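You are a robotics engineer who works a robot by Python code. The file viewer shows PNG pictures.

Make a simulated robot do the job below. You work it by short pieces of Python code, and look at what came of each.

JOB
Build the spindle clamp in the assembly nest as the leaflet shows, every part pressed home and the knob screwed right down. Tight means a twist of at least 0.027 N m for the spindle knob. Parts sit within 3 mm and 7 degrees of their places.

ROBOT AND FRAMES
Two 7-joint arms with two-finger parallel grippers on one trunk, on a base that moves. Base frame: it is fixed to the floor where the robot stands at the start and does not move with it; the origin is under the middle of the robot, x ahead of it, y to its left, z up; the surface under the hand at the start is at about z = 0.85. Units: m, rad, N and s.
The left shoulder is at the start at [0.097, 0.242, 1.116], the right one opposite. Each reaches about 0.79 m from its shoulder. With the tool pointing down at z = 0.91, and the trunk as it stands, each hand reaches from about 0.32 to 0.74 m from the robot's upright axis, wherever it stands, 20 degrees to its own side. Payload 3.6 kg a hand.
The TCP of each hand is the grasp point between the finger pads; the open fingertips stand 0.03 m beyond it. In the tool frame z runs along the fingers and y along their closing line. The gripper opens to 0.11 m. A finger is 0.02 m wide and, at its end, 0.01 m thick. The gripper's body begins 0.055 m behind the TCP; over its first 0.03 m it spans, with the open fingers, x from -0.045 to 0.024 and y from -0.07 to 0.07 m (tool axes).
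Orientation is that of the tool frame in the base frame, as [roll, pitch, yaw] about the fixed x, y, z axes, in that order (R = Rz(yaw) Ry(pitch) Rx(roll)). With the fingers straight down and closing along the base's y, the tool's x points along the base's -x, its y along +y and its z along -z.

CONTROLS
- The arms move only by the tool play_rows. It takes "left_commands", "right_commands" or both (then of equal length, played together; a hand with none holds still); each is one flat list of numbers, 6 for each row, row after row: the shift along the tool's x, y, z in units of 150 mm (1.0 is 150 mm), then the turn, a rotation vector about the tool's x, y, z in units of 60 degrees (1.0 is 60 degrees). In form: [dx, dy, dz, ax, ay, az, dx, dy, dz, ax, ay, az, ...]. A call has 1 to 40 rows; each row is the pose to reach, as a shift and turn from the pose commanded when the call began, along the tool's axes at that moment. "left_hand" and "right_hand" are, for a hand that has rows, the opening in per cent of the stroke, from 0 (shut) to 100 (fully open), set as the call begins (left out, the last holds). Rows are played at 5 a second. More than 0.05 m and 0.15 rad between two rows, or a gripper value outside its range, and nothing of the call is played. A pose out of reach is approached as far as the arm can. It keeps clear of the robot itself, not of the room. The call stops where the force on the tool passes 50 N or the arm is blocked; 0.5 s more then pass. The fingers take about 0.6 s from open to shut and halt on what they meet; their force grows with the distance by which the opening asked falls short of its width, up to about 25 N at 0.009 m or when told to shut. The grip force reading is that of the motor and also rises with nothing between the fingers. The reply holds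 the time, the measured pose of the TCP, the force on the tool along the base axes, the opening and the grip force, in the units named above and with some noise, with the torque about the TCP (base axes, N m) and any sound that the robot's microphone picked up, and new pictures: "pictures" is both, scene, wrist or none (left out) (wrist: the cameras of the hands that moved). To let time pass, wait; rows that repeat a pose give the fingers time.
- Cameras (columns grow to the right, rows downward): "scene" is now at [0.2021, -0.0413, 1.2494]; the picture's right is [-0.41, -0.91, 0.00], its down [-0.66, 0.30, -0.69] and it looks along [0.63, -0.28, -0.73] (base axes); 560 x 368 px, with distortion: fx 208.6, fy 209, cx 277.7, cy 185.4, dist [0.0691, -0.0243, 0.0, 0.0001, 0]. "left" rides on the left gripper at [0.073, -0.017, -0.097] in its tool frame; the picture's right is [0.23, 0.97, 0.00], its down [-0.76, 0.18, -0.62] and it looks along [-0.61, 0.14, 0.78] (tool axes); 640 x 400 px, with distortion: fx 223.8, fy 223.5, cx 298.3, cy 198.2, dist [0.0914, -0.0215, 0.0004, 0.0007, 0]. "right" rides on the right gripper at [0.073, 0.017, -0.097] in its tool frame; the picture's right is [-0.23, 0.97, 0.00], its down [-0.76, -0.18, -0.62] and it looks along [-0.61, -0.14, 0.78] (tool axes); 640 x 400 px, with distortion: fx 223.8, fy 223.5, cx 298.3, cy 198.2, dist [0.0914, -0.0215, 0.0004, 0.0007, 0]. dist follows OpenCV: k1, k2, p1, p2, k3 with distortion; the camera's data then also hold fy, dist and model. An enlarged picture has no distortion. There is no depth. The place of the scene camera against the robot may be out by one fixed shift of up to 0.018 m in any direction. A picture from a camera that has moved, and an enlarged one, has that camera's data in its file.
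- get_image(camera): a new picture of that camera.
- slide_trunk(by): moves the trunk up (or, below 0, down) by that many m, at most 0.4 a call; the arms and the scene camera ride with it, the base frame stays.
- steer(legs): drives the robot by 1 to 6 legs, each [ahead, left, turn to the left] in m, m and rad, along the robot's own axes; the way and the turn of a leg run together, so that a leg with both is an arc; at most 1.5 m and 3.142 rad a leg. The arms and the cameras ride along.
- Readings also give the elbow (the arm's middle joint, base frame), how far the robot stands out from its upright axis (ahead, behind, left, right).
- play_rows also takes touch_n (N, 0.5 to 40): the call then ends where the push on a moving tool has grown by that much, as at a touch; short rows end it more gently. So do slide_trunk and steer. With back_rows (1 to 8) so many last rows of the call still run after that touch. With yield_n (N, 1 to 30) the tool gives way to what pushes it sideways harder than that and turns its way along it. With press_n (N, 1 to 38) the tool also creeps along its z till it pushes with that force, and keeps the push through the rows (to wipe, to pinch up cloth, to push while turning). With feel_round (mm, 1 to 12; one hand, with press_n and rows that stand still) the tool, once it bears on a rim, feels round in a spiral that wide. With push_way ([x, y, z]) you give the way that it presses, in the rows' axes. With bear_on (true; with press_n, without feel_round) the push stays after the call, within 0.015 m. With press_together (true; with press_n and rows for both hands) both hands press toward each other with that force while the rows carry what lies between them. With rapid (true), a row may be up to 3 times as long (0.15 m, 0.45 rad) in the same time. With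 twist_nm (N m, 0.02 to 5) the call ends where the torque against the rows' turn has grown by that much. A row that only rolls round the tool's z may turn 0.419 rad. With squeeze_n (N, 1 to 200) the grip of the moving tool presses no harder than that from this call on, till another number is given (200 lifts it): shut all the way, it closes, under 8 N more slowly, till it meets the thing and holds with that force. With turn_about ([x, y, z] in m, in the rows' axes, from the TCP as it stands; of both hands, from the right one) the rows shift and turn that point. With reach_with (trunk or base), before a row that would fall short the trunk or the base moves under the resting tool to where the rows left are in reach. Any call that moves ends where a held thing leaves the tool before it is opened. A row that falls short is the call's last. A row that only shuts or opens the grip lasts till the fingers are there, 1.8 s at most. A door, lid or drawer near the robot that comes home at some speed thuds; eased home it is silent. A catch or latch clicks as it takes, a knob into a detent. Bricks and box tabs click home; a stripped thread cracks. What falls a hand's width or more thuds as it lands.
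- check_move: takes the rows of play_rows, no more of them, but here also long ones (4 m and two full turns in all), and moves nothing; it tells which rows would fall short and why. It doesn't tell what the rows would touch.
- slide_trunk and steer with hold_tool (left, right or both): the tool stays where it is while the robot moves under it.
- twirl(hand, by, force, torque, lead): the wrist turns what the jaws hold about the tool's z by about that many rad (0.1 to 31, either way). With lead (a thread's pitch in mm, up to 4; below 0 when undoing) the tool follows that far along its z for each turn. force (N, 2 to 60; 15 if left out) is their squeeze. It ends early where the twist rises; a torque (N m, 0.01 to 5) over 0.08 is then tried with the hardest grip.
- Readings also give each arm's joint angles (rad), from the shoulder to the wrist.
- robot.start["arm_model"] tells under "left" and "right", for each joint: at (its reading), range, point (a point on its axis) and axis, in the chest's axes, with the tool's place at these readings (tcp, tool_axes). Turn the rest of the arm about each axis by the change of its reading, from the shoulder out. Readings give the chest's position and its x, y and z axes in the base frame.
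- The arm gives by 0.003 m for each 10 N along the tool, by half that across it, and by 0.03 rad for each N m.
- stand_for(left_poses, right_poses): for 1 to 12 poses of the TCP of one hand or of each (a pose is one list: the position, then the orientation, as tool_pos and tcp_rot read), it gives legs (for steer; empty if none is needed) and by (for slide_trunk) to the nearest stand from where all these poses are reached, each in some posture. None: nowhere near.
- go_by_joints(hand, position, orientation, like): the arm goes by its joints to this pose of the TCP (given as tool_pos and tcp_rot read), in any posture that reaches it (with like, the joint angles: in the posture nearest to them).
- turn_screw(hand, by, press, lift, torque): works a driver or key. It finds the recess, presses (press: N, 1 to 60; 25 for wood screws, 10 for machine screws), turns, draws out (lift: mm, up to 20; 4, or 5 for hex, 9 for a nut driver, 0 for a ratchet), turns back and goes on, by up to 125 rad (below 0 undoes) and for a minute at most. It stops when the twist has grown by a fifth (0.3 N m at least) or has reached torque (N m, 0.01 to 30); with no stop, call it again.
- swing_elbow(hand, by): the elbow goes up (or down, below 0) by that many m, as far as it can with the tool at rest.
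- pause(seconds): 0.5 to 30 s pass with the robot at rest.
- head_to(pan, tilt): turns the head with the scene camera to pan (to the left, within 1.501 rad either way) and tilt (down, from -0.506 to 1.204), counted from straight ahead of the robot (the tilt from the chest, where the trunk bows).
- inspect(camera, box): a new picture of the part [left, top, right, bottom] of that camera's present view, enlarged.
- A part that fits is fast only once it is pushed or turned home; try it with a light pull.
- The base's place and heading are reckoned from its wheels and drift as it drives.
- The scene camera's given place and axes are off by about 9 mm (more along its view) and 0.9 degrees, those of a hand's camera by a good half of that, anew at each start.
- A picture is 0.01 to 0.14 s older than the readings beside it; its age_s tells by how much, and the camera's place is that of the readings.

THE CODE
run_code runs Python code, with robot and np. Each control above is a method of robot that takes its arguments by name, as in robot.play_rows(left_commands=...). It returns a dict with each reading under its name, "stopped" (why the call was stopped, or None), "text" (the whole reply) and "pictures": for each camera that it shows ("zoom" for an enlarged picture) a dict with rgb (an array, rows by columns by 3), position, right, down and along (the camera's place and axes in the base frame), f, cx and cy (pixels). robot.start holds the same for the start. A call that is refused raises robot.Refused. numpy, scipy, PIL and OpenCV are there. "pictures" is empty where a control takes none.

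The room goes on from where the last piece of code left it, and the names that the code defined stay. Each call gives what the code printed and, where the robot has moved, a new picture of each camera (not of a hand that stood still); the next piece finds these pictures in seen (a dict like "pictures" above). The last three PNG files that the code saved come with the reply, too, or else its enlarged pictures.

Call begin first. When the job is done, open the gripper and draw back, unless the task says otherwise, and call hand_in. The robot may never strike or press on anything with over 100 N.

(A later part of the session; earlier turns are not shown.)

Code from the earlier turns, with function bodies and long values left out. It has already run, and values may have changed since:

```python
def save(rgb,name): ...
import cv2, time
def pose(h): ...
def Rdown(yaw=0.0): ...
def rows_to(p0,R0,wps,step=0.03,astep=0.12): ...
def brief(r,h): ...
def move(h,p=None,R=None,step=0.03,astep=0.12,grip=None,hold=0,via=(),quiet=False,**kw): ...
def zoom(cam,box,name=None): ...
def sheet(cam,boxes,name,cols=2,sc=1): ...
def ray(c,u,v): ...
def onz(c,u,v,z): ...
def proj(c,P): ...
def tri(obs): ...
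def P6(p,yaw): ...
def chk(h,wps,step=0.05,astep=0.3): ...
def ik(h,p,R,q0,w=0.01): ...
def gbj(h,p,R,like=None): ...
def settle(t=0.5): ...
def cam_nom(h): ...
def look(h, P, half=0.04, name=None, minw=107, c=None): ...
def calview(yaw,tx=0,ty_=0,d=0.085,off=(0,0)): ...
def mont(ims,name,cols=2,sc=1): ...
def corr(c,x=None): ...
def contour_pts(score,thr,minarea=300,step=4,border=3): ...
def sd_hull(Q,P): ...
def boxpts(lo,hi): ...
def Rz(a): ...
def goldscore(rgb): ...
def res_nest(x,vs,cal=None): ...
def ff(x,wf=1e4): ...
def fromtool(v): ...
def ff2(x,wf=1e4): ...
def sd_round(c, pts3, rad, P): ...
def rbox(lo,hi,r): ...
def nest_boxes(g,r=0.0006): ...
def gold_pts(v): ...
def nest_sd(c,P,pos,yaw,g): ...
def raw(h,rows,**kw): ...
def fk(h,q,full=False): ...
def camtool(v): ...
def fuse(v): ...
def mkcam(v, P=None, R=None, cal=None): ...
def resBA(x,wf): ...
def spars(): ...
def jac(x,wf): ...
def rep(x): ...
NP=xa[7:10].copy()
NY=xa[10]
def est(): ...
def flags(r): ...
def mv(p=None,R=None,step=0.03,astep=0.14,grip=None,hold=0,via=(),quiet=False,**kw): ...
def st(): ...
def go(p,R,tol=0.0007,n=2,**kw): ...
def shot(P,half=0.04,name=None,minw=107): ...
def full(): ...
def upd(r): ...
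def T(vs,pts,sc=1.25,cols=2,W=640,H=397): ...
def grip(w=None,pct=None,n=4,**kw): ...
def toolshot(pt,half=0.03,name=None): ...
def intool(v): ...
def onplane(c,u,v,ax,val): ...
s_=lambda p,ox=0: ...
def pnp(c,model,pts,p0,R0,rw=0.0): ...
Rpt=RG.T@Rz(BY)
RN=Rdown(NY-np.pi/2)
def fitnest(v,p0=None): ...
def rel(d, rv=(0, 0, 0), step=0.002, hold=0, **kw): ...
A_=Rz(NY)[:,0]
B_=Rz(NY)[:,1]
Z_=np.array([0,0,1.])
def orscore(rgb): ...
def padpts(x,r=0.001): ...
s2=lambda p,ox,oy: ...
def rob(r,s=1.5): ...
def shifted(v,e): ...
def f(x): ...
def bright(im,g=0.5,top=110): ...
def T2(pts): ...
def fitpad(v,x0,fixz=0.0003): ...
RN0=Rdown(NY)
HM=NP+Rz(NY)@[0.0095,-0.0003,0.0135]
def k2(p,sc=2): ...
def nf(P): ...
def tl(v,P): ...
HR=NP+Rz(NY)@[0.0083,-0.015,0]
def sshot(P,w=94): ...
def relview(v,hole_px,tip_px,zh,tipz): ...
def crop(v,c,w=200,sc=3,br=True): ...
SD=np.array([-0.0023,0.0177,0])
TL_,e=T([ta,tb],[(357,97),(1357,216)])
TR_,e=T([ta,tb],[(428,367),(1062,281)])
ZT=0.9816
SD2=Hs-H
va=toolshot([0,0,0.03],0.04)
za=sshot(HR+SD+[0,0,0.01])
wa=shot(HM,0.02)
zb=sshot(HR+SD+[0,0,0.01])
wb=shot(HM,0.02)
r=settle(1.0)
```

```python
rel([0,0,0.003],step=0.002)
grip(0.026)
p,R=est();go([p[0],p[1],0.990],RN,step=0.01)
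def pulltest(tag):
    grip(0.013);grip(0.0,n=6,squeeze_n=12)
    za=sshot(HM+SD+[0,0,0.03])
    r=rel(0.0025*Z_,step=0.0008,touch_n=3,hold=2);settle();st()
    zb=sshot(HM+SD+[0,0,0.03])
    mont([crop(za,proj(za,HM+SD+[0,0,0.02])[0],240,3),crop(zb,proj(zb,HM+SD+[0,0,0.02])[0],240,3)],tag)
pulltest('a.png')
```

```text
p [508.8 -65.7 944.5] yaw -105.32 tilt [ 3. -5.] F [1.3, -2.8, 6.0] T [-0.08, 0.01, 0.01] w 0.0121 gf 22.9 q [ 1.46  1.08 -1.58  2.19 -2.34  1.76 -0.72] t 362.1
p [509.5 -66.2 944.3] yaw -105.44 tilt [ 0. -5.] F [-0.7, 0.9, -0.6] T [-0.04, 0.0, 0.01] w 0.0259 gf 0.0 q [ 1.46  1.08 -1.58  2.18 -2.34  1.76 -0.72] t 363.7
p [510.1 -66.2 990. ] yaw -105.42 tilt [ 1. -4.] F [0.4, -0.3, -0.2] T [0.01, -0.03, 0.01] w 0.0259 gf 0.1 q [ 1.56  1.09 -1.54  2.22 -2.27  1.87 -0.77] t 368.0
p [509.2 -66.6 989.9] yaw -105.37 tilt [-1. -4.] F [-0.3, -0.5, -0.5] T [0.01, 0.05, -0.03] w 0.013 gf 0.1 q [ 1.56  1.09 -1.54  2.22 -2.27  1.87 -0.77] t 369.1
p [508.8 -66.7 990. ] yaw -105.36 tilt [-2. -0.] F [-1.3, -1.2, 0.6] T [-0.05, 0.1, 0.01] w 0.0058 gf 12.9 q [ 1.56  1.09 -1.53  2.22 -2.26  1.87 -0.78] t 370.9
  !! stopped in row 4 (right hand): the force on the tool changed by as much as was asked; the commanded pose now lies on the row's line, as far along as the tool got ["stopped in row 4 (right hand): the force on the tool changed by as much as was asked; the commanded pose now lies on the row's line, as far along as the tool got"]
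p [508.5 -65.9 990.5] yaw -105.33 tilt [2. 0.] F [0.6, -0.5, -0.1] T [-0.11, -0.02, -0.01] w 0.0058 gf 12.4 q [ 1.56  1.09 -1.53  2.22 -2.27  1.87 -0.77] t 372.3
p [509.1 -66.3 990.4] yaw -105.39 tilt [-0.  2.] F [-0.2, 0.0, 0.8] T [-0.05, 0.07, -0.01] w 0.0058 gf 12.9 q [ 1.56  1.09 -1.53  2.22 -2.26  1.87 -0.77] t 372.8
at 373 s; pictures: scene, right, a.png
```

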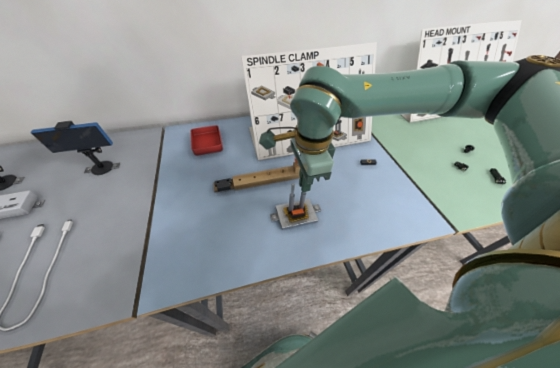

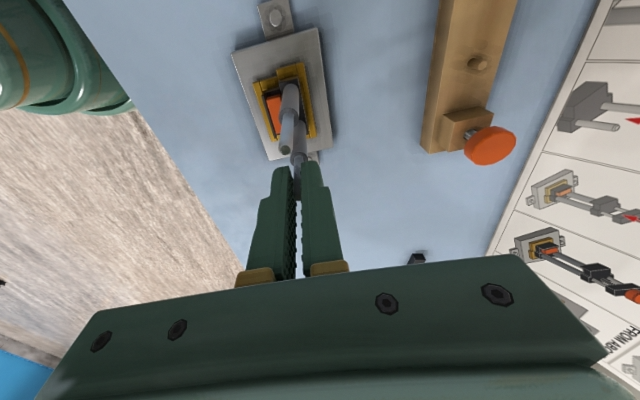

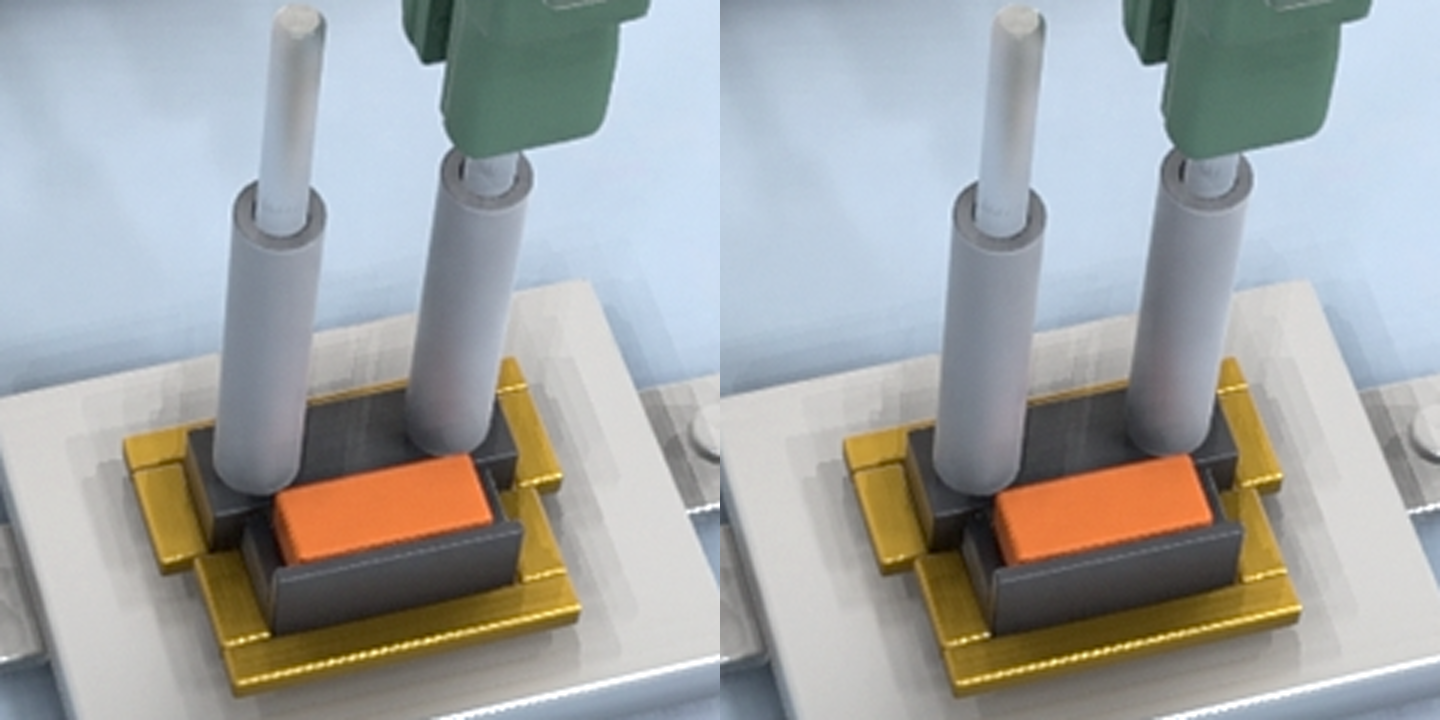

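```python
grip(0.024)
p,R=est();go(p+0.030*B_,RN,step=0.008)
pulltest('a.png')
grip(0.03);rel([0,0,0.05],step=0.012)
```

```text
p [509.2 -66.  990.4] yaw -105.39 tilt [-0.  2.] F [-0.2, 0.6, 0.1] T [-0.03, 0.0, 0.04] w 0.0239 gf 0.1 q [ 1.56  1.09 -1.53  2.22 -2.26  1.87 -0.77] t 373.9
p [517.2 -36.5 990.3] yaw -105.63 tilt [ 3. -2.] F [-0.6, -0.1, 0.2] T [-0.03, 0.0, -0.03] w 0.0239 gf 0.2 q [ 1.56  0.99 -1.53  2.19 -2.28  1.89 -0.7 ] t 376.6
p [517.4 -36.8 990.4] yaw -105.68 tilt [ 1. -2.] F [-0.1, 0.4, -0.8] T [0.01, -0.02, 0.01] w 0.0127 gf 0.0 q [ 1.56  0.99 -1.53  2.19 -2.28  1.89 -0.7 ] t 377.8
p [517.6 -36.4 990.3] yaw -105.68 tilt [ 1. -4.] F [2.0, -0.2, 1.1] T [-0.04, -0.05, 0.02] w 0.0061 gf 13.5 q [ 1.56  0.99 -1.53  2.19 -2.28  1.89 -0.7 ] t 379.6
  !! stopped in row 3 (right hand): the force on the tool changed by as much as was asked; the commanded pose now lies on the row's line, as far along as the tool got ["stopped in row 3 (right hand): the force on the tool changed by as much as was asked; the commanded pose now lies on the row's line, as far along as the tool got"]
p [517.6 -36.4 990.3] yaw -105.68 tilt [ 1. -4.] F [1.4, -1.2, 0.1] T [-0.05, -0.04, 0.02] w 0.0061 gf 13.1 q [ 1.56  0.99 -1.53  2.19 -2.28  1.89 -0.7 ] t 380.8
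p [517.6 -36.4 990.3] yaw -105.68 tilt [ 1. -4.] F [1.4, -0.8, 0.3] T [-0.03, -0.01, 0.03] w 0.0061 gf 12.9 q [ 1.56  0.99 -1.53  2.19 -2.28  1.89 -0.7 ] t 381.3
p [517.1 -36.8 990.2] yaw -105.65 tilt [ 1. -4.] F [-0.2, -0.9, -0.5] T [0.03, 0.03, 0.01] w 0.0299 gf 0.0 q [ 1.56  0.99 -1.53  2.19 -2.28  1.89 -0.7 ] t 382.4
p [ 516.4  -36.9 1039.9] yaw -105.64 tilt [ 2. -3.] F [-0.4, 0.1, -0.2] T [-0.01, 0.0, -0.02] w 0.0299 gf 0.1 q [ 1.67  0.99 -1.48  2.2  -2.21  2.   -0.75] t 383.8
at 384 s; pictures: scene, right, a.png
```

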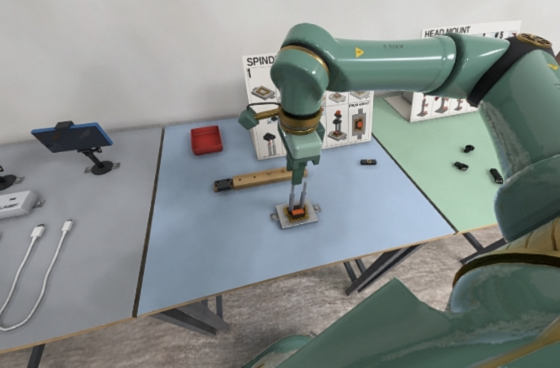

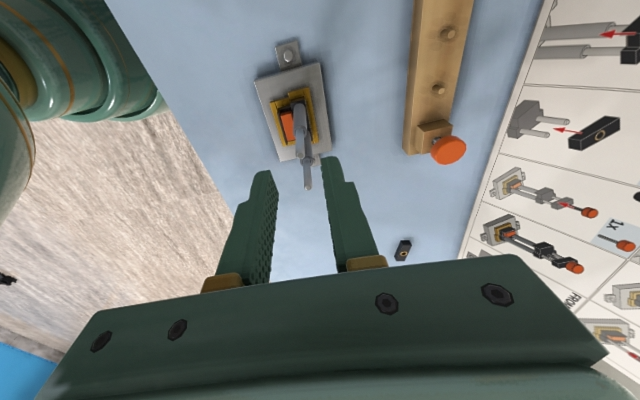

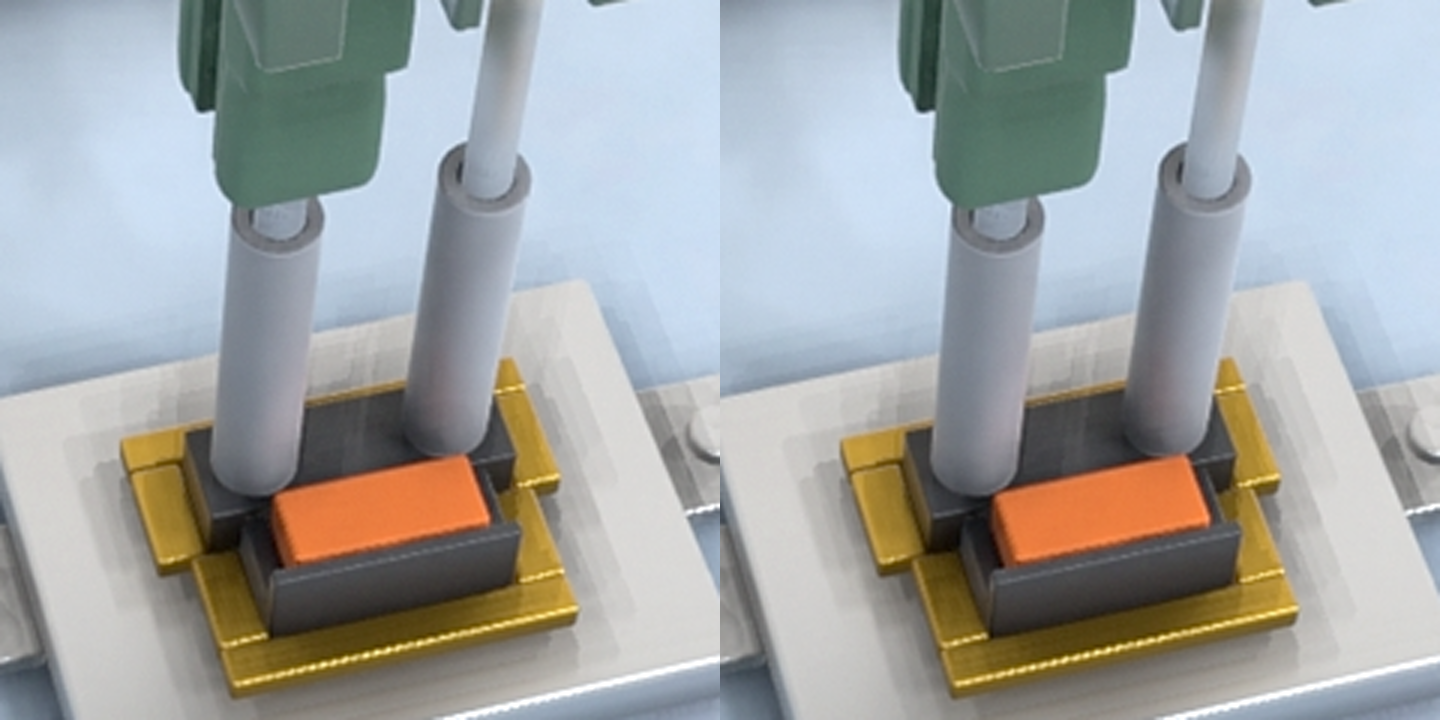

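```python
JP=NP+Rz(NY)@[0.148,0.186,0.009]
mv(JP+[0,0,0.075],RN,via=[([0.60,0.03,1.04],RN)],grip=100*0.06/0.11);settle();jv=[shot(JP,0.033)]
mv(JP+[0,0,0.07]-0.02*A_,RN0);settle();jv.append(shot(JP,0.033))
mv(JP+[0,0,0.07],Rdown(NY-2.6),via=[(JP+[0,0,0.08]-0.02*A_,RN)]);settle();jv.append(shot(JP,0.033))
zl=zoom('scene',[252,108,346,170])
mont([bright(v['rgb'],0.8,170) for v in jv]+[zl],'a.png',sc=1.25)
```

```text
p [698.3  88.7 947.7] yaw -105.71 tilt [-3.  2.] F [-0.3, -0.2, -0.8] T [-0.02, 0.02, 0.02] w 0.0599 gf 0.1 q [ 1.55  0.3  -1.57  1.18 -2.23  1.78 -0.97] t 386.1
p [678.4  93.7 942.6] yaw -15.71 tilt [ 1. -1.] F [0.5, 0.2, 0.2] T [-0.01, 0.01, 0.02] w 0.0599 gf 0.2 q [ 1.64  0.33 -1.75  1.3  -2.05  1.63 -2.38] t 389.4
p [697.1  88.9 941. ] yaw -164.85 tilt [-8. -1.] F [0.1, 0.1, -0.4] T [0.03, -0.02, 0.02] w 0.0599 gf 0.1 q [ 1.45  0.29 -1.43  1.17 -2.41  1.89 -0.  ] t 394.2
at 395 s; pictures: scene, right, a.png
```

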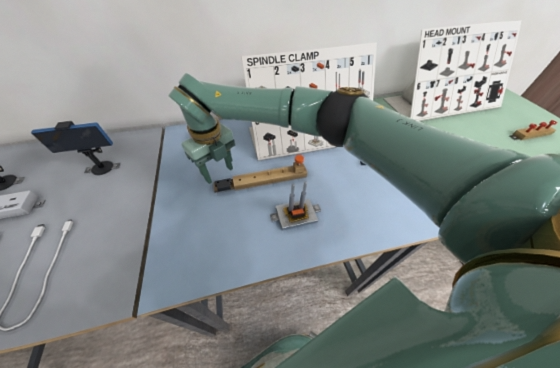

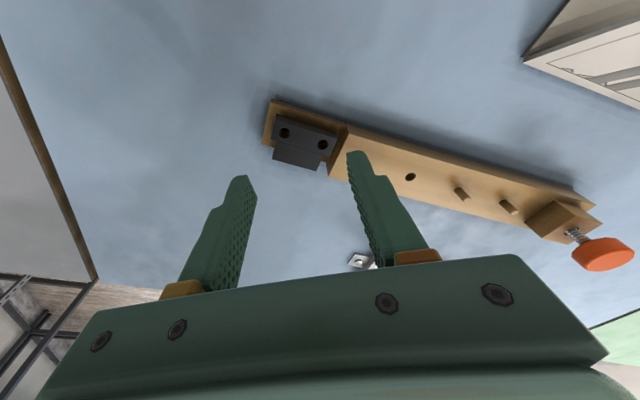

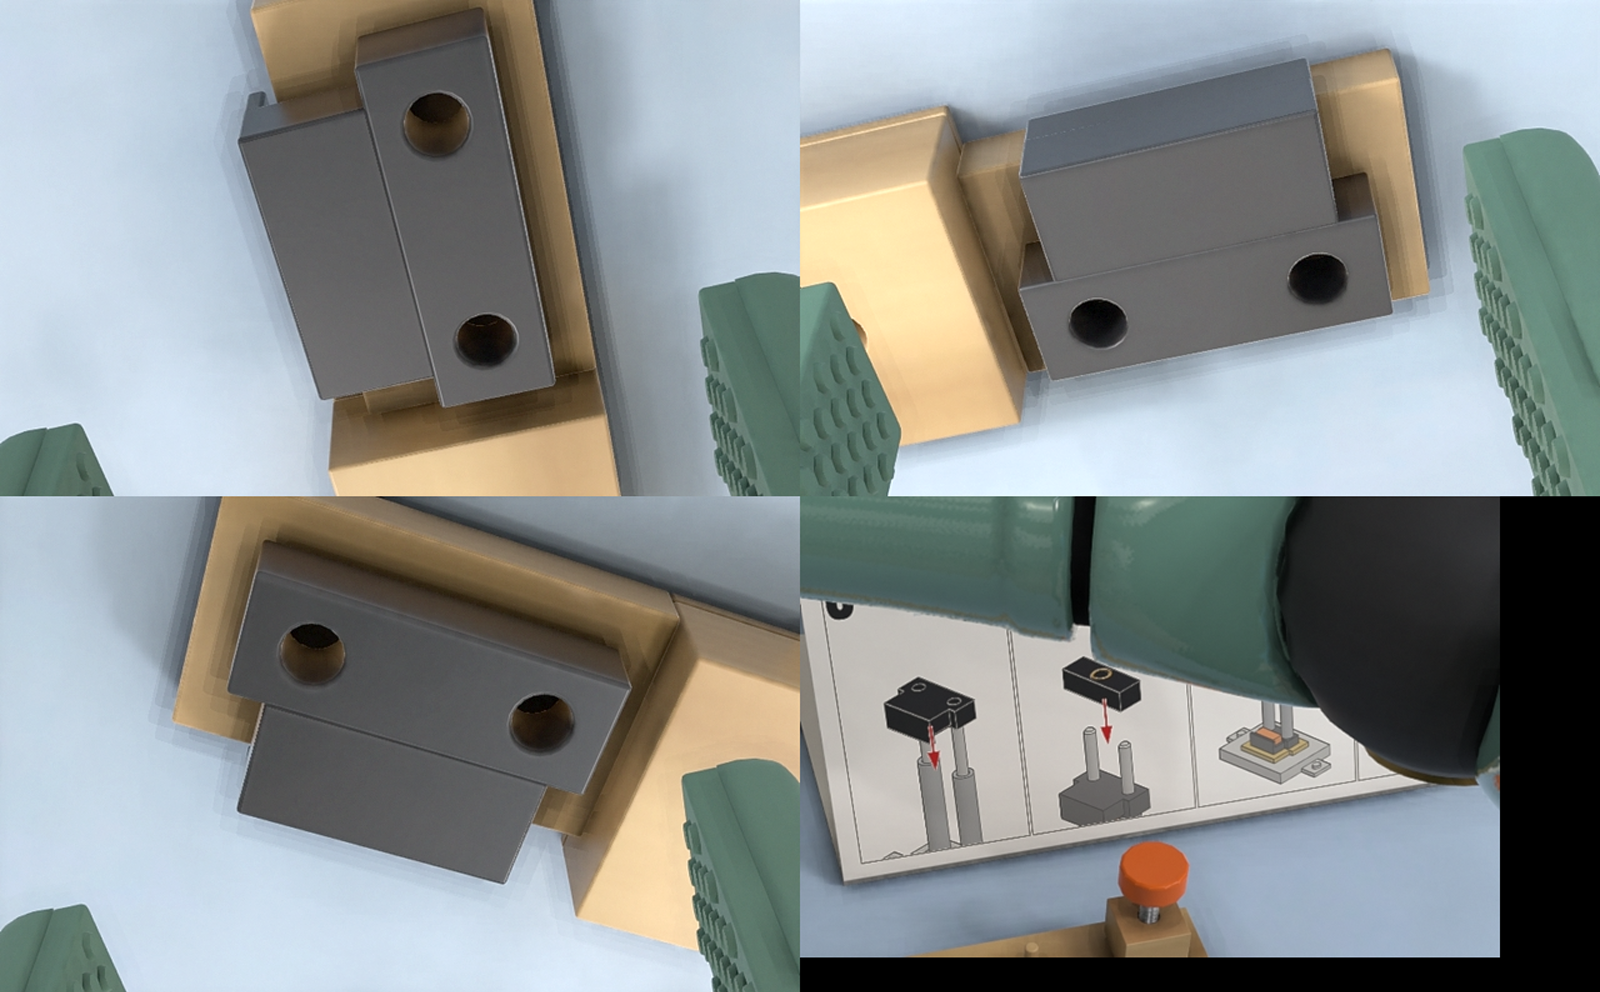

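```python
F={'hL':[(437,124),(1318,279),(312,654)],'hR':[(486,340),(1098,323),(542,723)],'backL':[(487,36),(1392,313),(258,568)],'frontL':[(357,68),(1376,216),(229,691)],'backR':[(554,384),(1050,379),(631,687)],'frontR':[(443,407),(1019,289),(583,794)],'lipL':[(239,141),(1317,110),(237,811)],'lipR':[(320,400),(1021,177),(504,884)],'botL':[(483,8),None,(265,541)],'lipbot':[(250,94),(1308,58),None]}
JF={}
for n,p in F.items(): JF[n],e=T(jv,p);print(n,nf(JF[n]),e)
d=JF['backL']-JF['backR']+JF['frontL']-JF['frontR']+JF['lipL']-JF['lipR'];JY=np.arctan2(d[1],d[0])-np.pi/2;JC=(JF['hL']+JF['hR'])/2;print(np.degrees(JY),JC)
JL={n:(JF[n]-JC)@Rz(JY) for n in JF}
for n in JL:print(n,(JL[n]*1e3).round(1))
JG=JC+Rz(JY)@[-0.008,0,0];RJ=Rdown(JY-np.pi/2)
go([JG[0],JG[1],0.92],RJ,grip=100*0.05/0.11)
go([JG[0],JG[1],JC[2]+0.0205],RJ,step=0.006,touch_n=3)
v=toolshot([0,0,0.025],0.035,'a.png')
```

```text
hL [155.99 200.1    9.14] [0.2, 0.1, 0.2]
hR [155.91 169.72   9.11] [0.1, 0.1, 0.2]
backL [164.03 208.93   8.73] [0.3, 0.1, 0.3]
frontL [148.26 208.89   9.2 ] [0.1, 0.1, 0.1]
backR [163.65 160.68   8.81] [0.1, 0.2, 0.2]
frontR [148.07 160.86   9.15] [0.1, 0.1, 0.2]
lipL [131.95 203.88   9.11] [0.2, 0.1, 0.2]
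lipR [131.91 166.06   9.37] [0.2, 0.1, 0.2]
botL [163.87 208.87  -1.81] [0.1, 0.1]
lipbot [132.02 204.03  -6.15] [0.1, 0.1]
-15.874908484670591 [0.7045 0.0851 0.8722]
hL [-0.  15.2  0. ]
hR [  0.  -15.2  -0. ]
backL [ 8.  24.1 -0.4]
frontL [-7.8 23.9  0.1]
backR [  7.8 -24.2  -0.3]
frontR [ -7.8 -24.1   0. ]
lipL [-24.1  18.9  -0. ]
lipR [-24.  -19.    0.2]
botL [  7.8  24.  -10.9]
lipbot [-24.   19.  -15.3]
p [697.2  86.8 920. ] yaw -105.88 tilt [ 2. -1.] F [1.2, 0.3, 0.3] T [-0.01, 0.02, 0.02] w 0.0498 gf 0.2 q [ 1.49  0.3  -1.56  1.16 -2.27  1.74 -0.96] t 397.2
p [696.8  87.1 892.4] yaw -105.87 tilt [ 2. -1.] F [0.8, 0.2, -0.7] T [0.0, 0.06, 0.03] w 0.0498 gf 0.0 q [ 1.44  0.28 -1.57  1.12 -2.28  1.69 -0.95] t 400.2
at 400 s; pictures: scene, right, a.png
```

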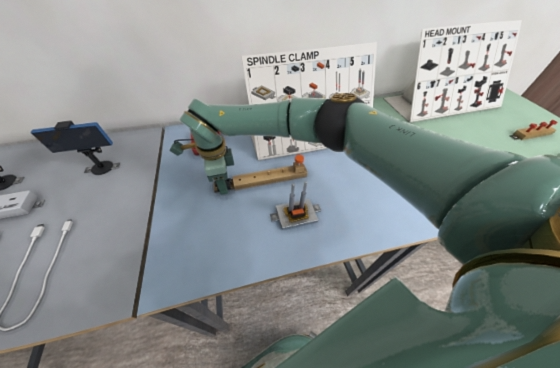

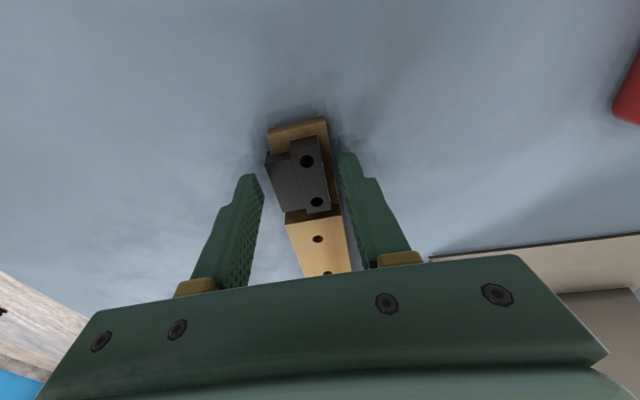

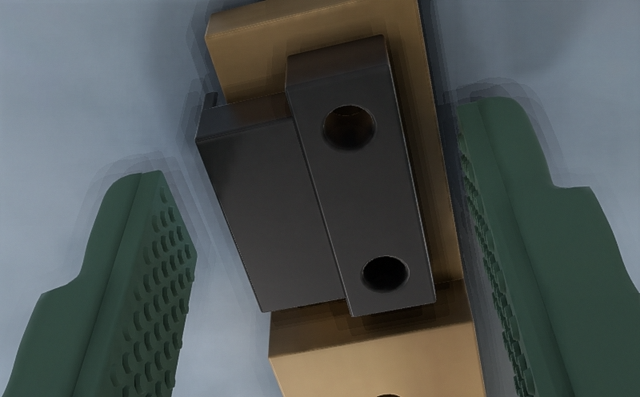

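```python
grip(0.038);grip(0.0,squeeze_n=20,n=6)
va=toolshot([0,0,0.025],0.035)
rel([0,0,0.05],step=0.005,touch_n=6);settle()
vb=toolshot([0,0,0.025],0.03)
save(cv2.resize(bright(vb['rgb'],0.8,150),None,fx=2,fy=2,interpolation=cv2.INTER_CUBIC),'a.png')
```

```text
p [697.1  87.7 892.3] yaw -105.91 tilt [-0. -1.] F [0.5, 0.7, -0.2] T [0.02, 0.01, 0.02] w 0.0379 gf 0.1 q [ 1.44  0.28 -1.57  1.12 -2.28  1.69 -0.95] t 401.6
p [697.1  87.4 893. ] yaw -105.97 tilt [-0. -1.] F [-0.6, 0.1, 0.6] T [-0.01, 0.02, -0.02] w 0.031 gf 19.5 q [ 1.44  0.28 -1.57  1.12 -2.27  1.69 -0.95] t 403.2
p [696.5  88.3 942.5] yaw -105.91 tilt [-0. -0.] F [0.5, 0.4, -1.5] T [0.04, 0.01, -0.02] w 0.031 gf 19.3 q [ 1.54  0.3  -1.57  1.19 -2.24  1.78 -0.96] t 405.8
at 406 s; pictures: scene, right, a.png
```

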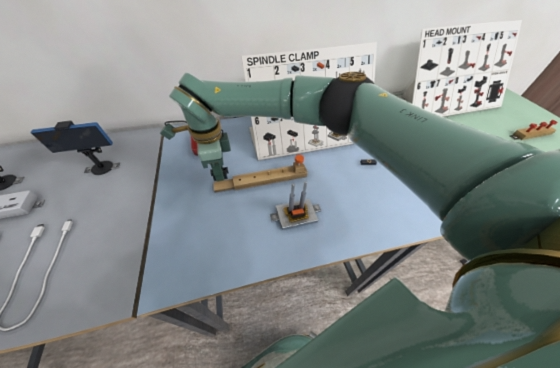

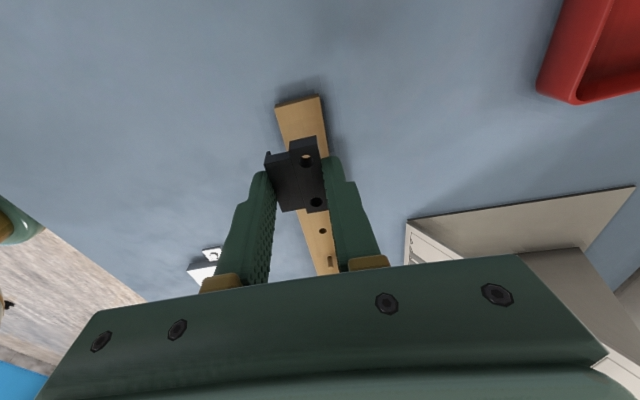

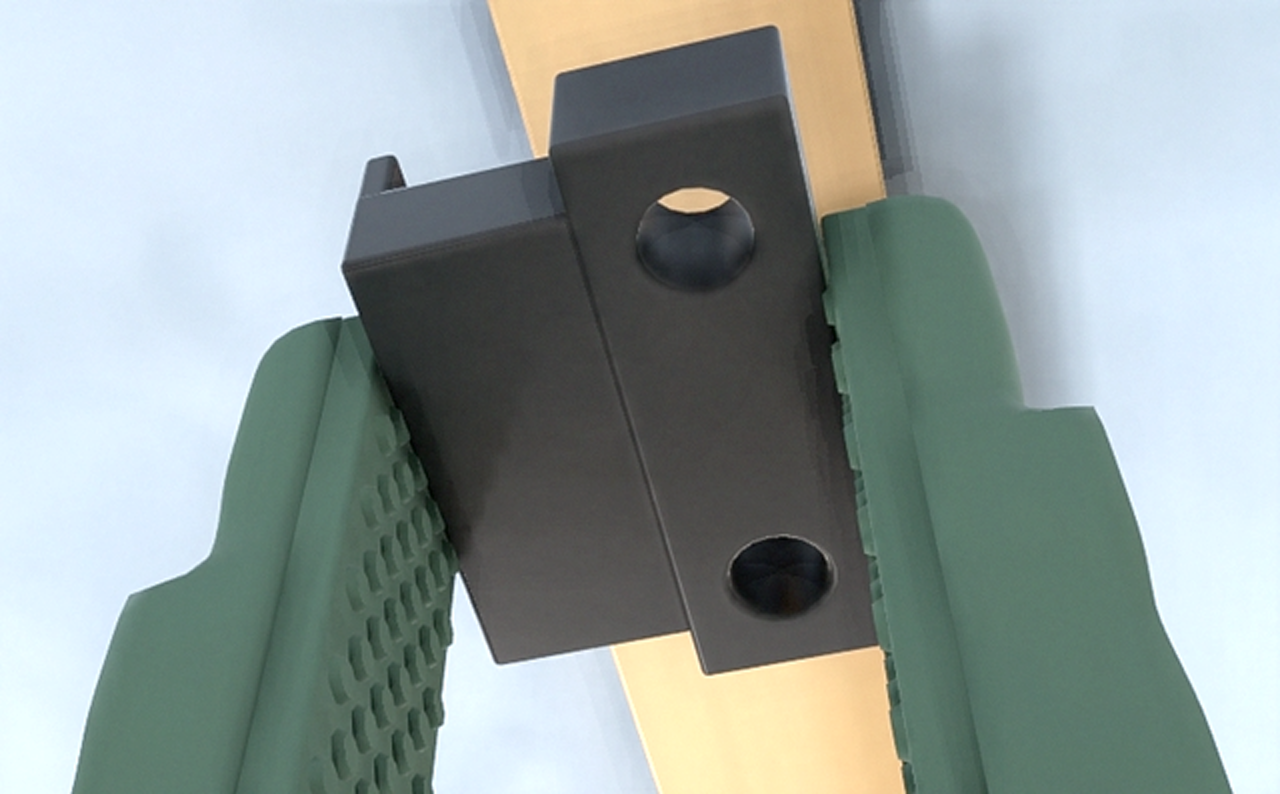

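```python
cl={'hL':(696,240),'hR':(781,577),'backL':(789,97),'frontL':(551,154),'frontR':(704,675),'lipL':(342,266),'lipR':(497,665),'botL':(778,25),'lipbot':(368,159)}
for rw in(0,600):
    pj,Rj,rv_,e=pnp(intool(vb),[JL[n] for n in cl],[k2(cl[n]) for n in cl],[0,0.008,0.021],Rpt,rw);print(pj*1e3,np.degrees(rv_),e)
jl=onplane(intool(vb),*k2(cl['hL']),2,0.0205);jr=onplane(intool(vb),*k2(cl['hR']),2,0.0205);print(jl*1e3,jr*1e3)
JT=(jl+jr)/2+[0,0,0.0115]
RM=(TL_+TR_)/2
tg=RM-RN@JT
mv(tg+[0,0,0.035],RN,via=[([0.68,0.08,1.05],RN)])
go(tg+[0,0,0.035]-0.03*B_,RN)
v=shot(RM,0.025)
save(cv2.resize(v['rgb'],None,fx=2,fy=2,interpolation=cv2.INTER_CUBIC),'a.png')
```

```text
[ 0.1888  8.0657 19.3128] [-1.0365  0.4874 -0.1309] 0.602567626963999
[-0.1063  8.0225 19.9011] [-0.0574  0.0384  0.0708] 0.8919720707166408
[14.7918  7.8925 20.5   ] [-15.952    8.0745  20.5   ]
p [ 504.3  -49.7 1049.6] yaw -105.31 tilt [5. 1.] F [-0.1, 0.6, 0.1] T [-0.02, 0.01, -0.02] w 0.031 gf 19.3 q [ 1.71  1.05 -1.49  2.24 -2.17  2.   -0.77] t 409.2
p [ 496.9  -78.2 1048.2] yaw -105.43 tilt [-6. -5.] F [0.0, 0.6, 0.4] T [0.04, 0.01, 0.01] w 0.031 gf 20.1 q [ 1.72  1.15 -1.5   2.26 -2.17  2.01 -0.85] t 413.5
at 414 s; pictures: scene, right, a.png
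```

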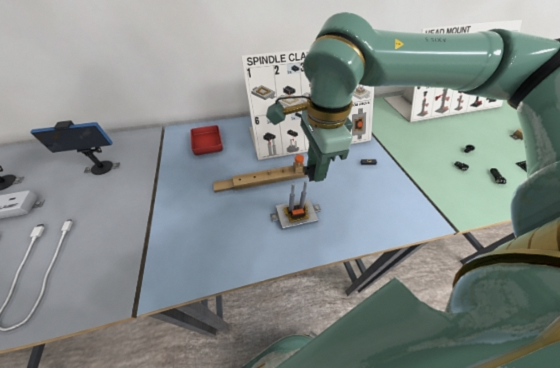

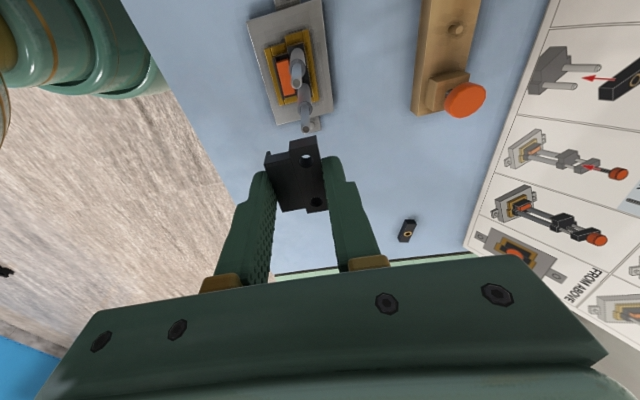

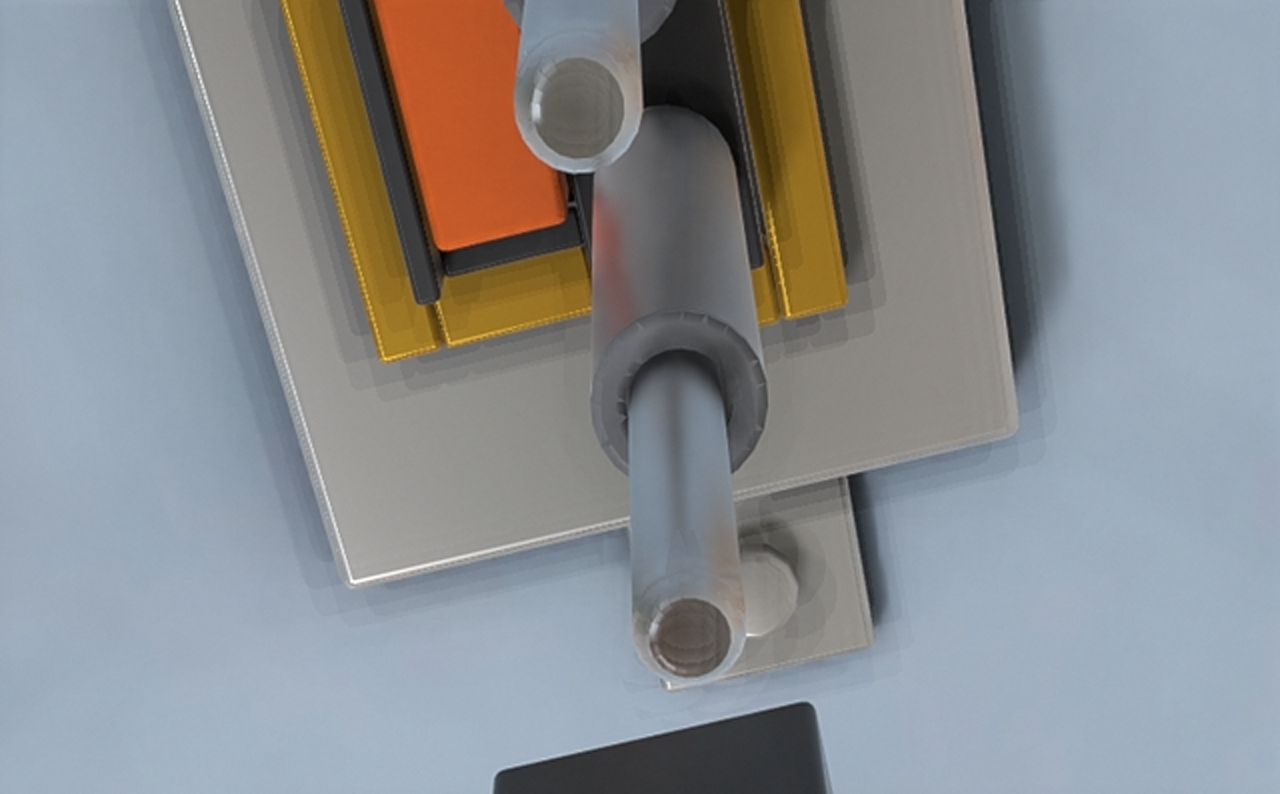

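```python
a=onz(v,*k2((578,107)),ZT);b=onz(v,*k2((690,637)),ZT);print(nf(a),nf(b))
TLn,TRn=a,b
ry=np.arctan2(*(a-b)[[1,0]]);hy=np.arctan2(*(v['R']@(jl-jr))[[1,0]]);print(np.degrees(ry),np.degrees(hy))
JT=np.array([-0.0003,0.008,0.0318])
dj=jl-jr;RJ2=Rdown(ry-np.pi+np.arctan2(dj[1],dj[0]));print(np.degrees(np.arctan2(*(RJ2@dj)[[1,0]])))
tg=(a+b)/2-RJ2@JT
go(tg+[0,0,0.012],RJ2,step=0.01)
go(tg+[0,0,0.004],RJ2,step=0.003,touch_n=3,n=0)
v=shot(RM+[0,0.005,0.005],0.025);zs=sshot(RM+SD2+[0,0,0.005])
mont([crop(v,(320,198),396,2),crop(zs,proj(zs,RM+SD2)[0],198,4)],'a.png')
```

```text
[  8.46  16.18 118.54] [  8.19 -14.16 118.54]
73.87650010130649 74.93812162222082
73.8765001013065
p [ 505.   -48.9 1024.8] yaw -106.42 tilt [ 2. -2.] F [0.7, -0.3, -0.2] T [-0.01, 0.0, -0.01] w 0.031 gf 19.8 q [ 1.65  1.05 -1.51  2.24 -2.22  1.96 -0.73] t 417.3
p [ 505.3  -50.9 1017.8] yaw -106.45 tilt [-5.  2.] F [-0.1, 0.3, 1.0] T [0.01, 0.02, -0.03] w 0.031 gf 19.6 q [ 1.64  1.05 -1.52  2.24 -2.22  1.94 -0.73] t 418.7
at 419 s; pictures: scene, right, a.png
```

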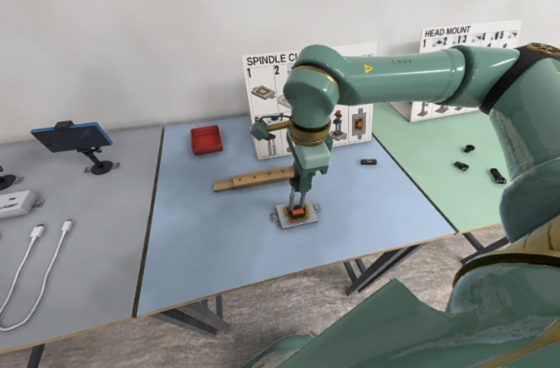

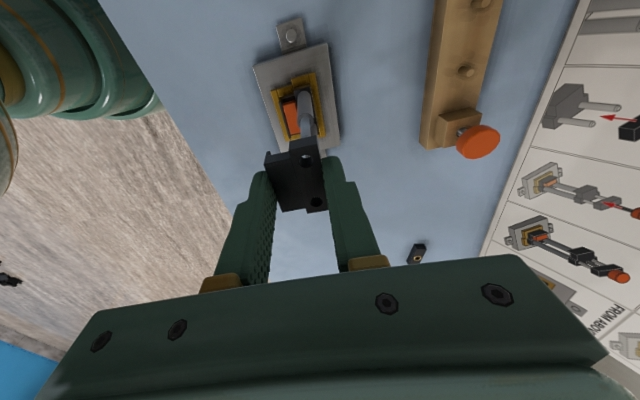

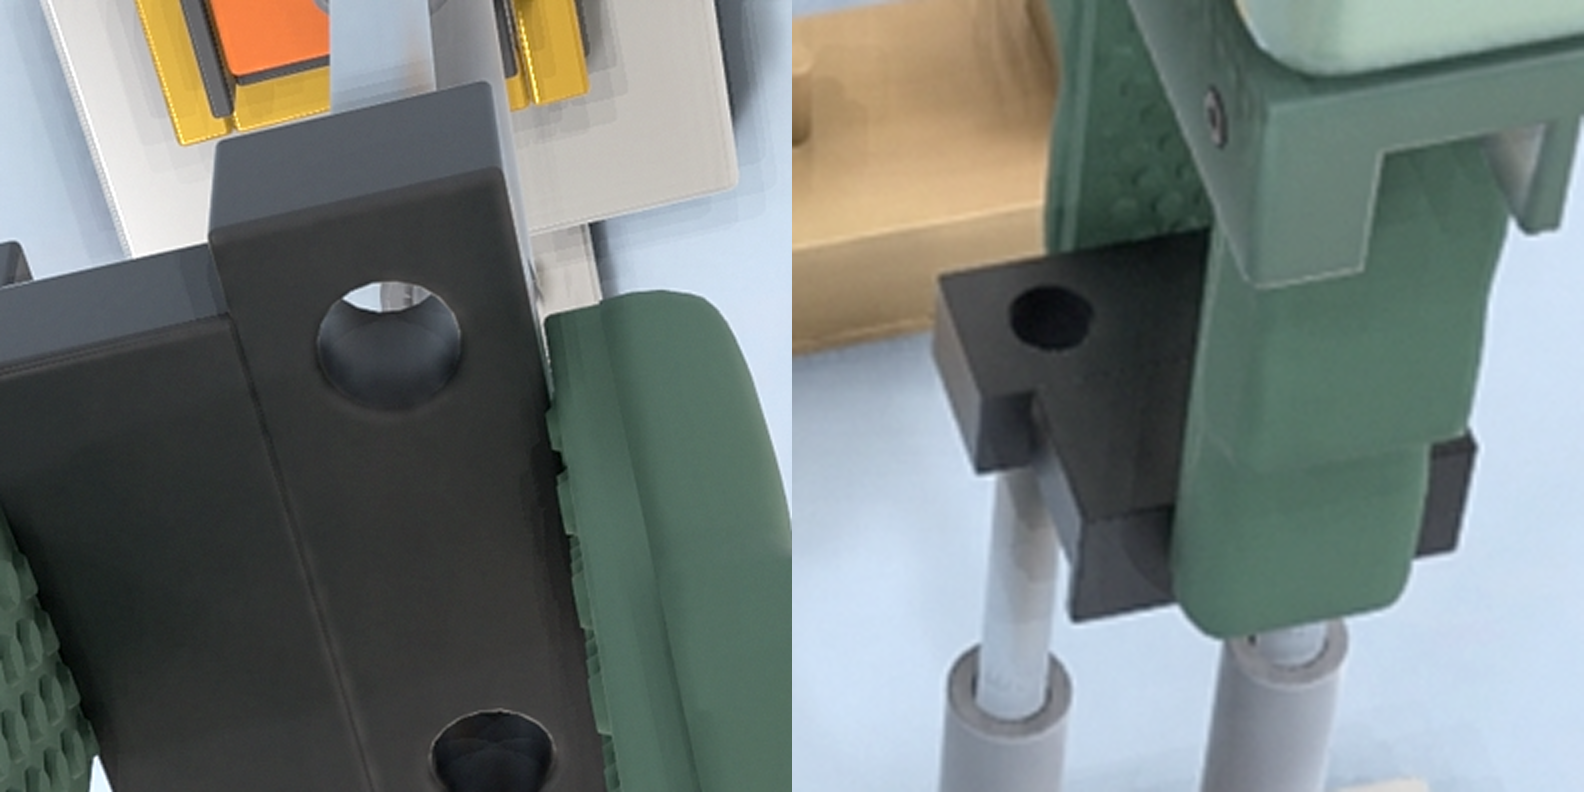

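```python
print(tg*1e3)
rel(-0.0002*A_+0.0008*B_-0.002*Z_,step=0.002)
r=rel(-0.014*Z_,step=0.001,touch_n=3);settle();st()
v=shot(RM+[0,0.005,0.0],0.025);zs=sshot(RM+SD2+[0,0,-0.005])
mont([crop(v,(320,198),396,2),crop(zs,proj(zs,RM+SD2+[0,0,-0.01])[0],198,4)],'a.png',sc=0.8)
```

```text
[ 505.2802  -49.7414 1013.4   ]
p [ 505.   -49.8 1016.4] yaw -106.49 tilt [-5.  1.] F [-0.4, -0.3, -0.4] T [-0.02, -0.02, 0.05] w 0.031 gf 19.7 q [ 1.63  1.05 -1.52  2.24 -2.22  1.94 -0.72] t 419.3
  !! stopped in row 6 (right hand): the force on the tool changed by as much as was asked; the commanded pose now lies on the row's line, as far along as the tool got ["stopped in row 6 (right hand): the force on the tool changed by as much as was asked; the commanded pose now lies on the row's line, as far along as the tool got"]
p [ 505.4  -49.  1011.9] yaw -106.45 tilt [-5.  1.] F [0.2, -0.5, -0.2] T [0.0, -0.02, 0.0] w 0.031 gf 19.4 q [ 1.62  1.05 -1.52  2.24 -2.23  1.93 -0.72] t 421.0
p [ 505.2  -48.9 1011.9] yaw -106.45 tilt [-6.  1.] F [1.2, -2.4, -0.4] T [-0.02, -0.04, -0.03] w 0.031 gf 19.1 q [ 1.62  1.05 -1.52  2.24 -2.23  1.93 -0.72] t 421.5
at 422 s; pictures: scene, right, a.png
```

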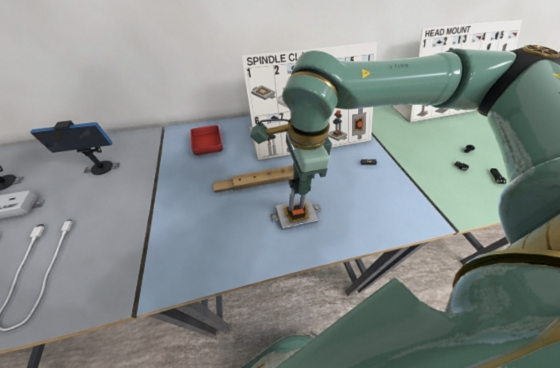

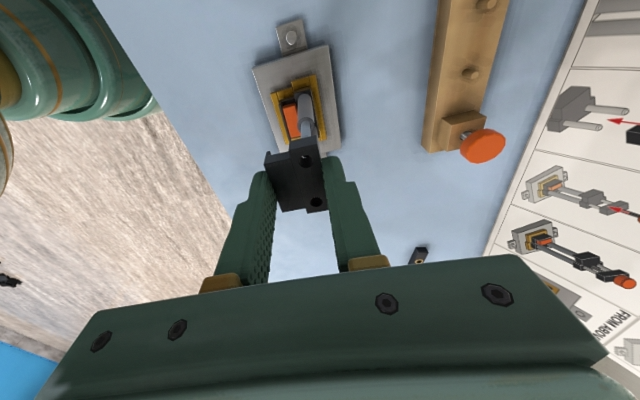

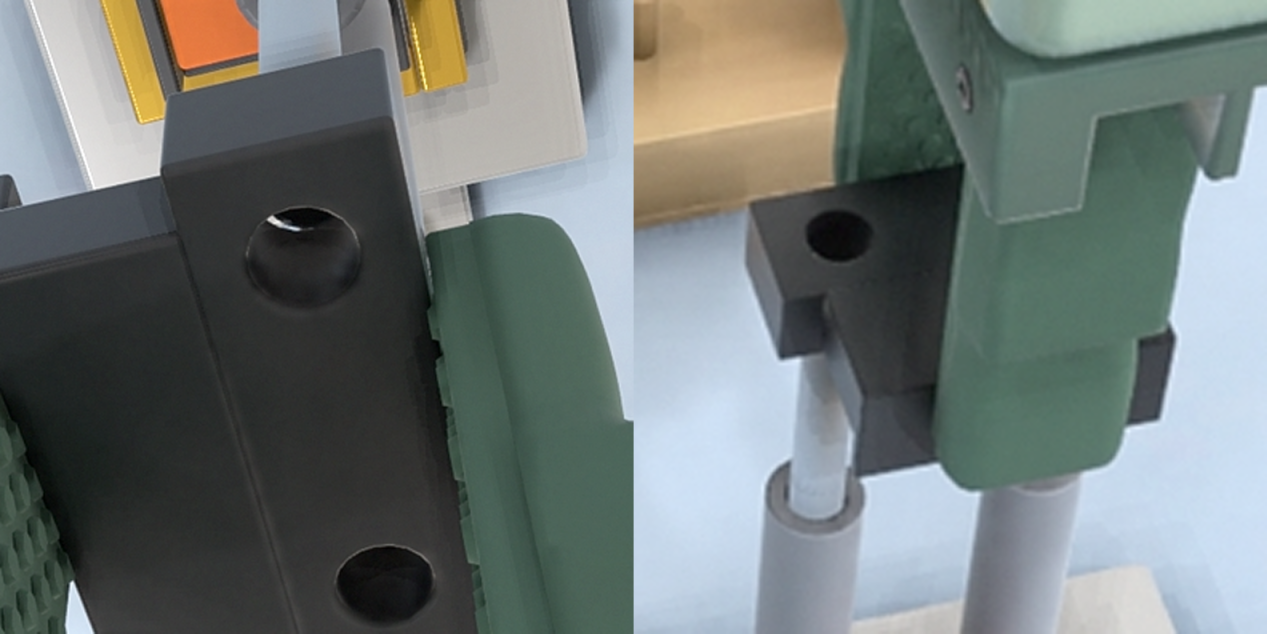

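```python
rel(-0.0007*B_+0.0003*Z_,hold=3)
r=rel(-0.012*Z_,step=0.001,touch_n=4);settle();st()
```

```text
p [ 504.7  -50.  1013.2] yaw -106.42 tilt [-5.  2.] F [-0.2, 0.3, -0.4] T [0.02, 0.0, 0.0] w 0.031 gf 19.7 q [ 1.62  1.05 -1.52  2.24 -2.22  1.93 -0.72] t 422.4
p [ 504.4  -49.6 1000.8] yaw -106.35 tilt [-6.  1.] F [1.2, 0.2, 0.7] T [0.0, -0.03, -0.02] w 0.031 gf 19.6 q [ 1.6   1.05 -1.53  2.24 -2.24  1.9  -0.71] t 425.3
p [ 504.4  -49.6 1000.8] yaw -106.35 tilt [-5.  2.] F [1.8, -0.5, 0.9] T [-0.03, -0.01, -0.03] w 0.031 gf 19.4 q [ 1.6   1.05 -1.53  2.24 -2.24  1.9  -0.71] t 425.8
at 426 s; pictures: scene, right
```

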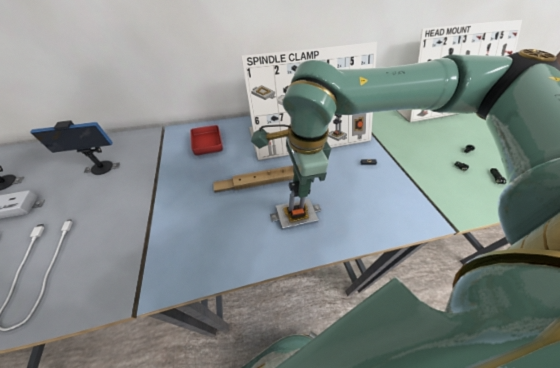

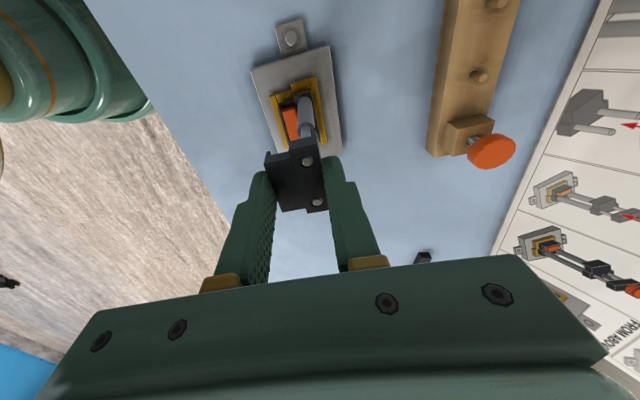

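```python
r=rel(-0.022*Z_+0.0005*A_,step=0.002,touch_n=5)
if not r['stopped']:
    r=rel(-0.012*Z_,step=0.001,touch_n=5)
    if abs(est()[0][2]-0.9713)<0.002:
        r=raw('right',[[0]*6]*8,press_n=13);flags(r);st()
zs=sshot(RM+SD2+[0,0,-0.035],120);v=toolshot([0,0,0.02],0.035)
mont([zs,bright(v['rgb'],0.8,170)],'a.png',sc=1.25)
```

```text
p [505.3 -49.4 979.3] yaw -106.40 tilt [-6.  2.] F [0.5, -1.1, -0.1] T [-0.05, -0.01, 0.0] w 0.031 gf 19.5 q [ 1.54  1.04 -1.55  2.23 -2.28  1.85 -0.69] t 428.9
  !! stopped in row 12 (right hand): the force on the tool changed by as much as was asked; the commanded pose now lies on the row's line, as far along as the tool got ["stopped in row 12 (right hand): the force on the tool changed by as much as was asked; the commanded pose now lies on the row's line, as far along as the tool got"]
p [505.5 -49.7 970.7] yaw -106.49 tilt [-6.  1.] F [-0.7, -1.2, 2.3] T [-0.07, 0.07, 0.0] w 0.031 gf 20.1 q [ 1.52  1.04 -1.56  2.22 -2.29  1.83 -0.68] t 431.8
p [505.9 -49.4 970.6] yaw -106.49 tilt [-2.  0.] F [-2.4, -1.4, 11.0] T [-0.07, 0.04, -0.04] w 0.031 gf 20.0 q [ 1.52  1.04 -1.56  2.22 -2.3   1.83 -0.68] t 433.6
at 434 s; pictures: scene, right, a.png
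```

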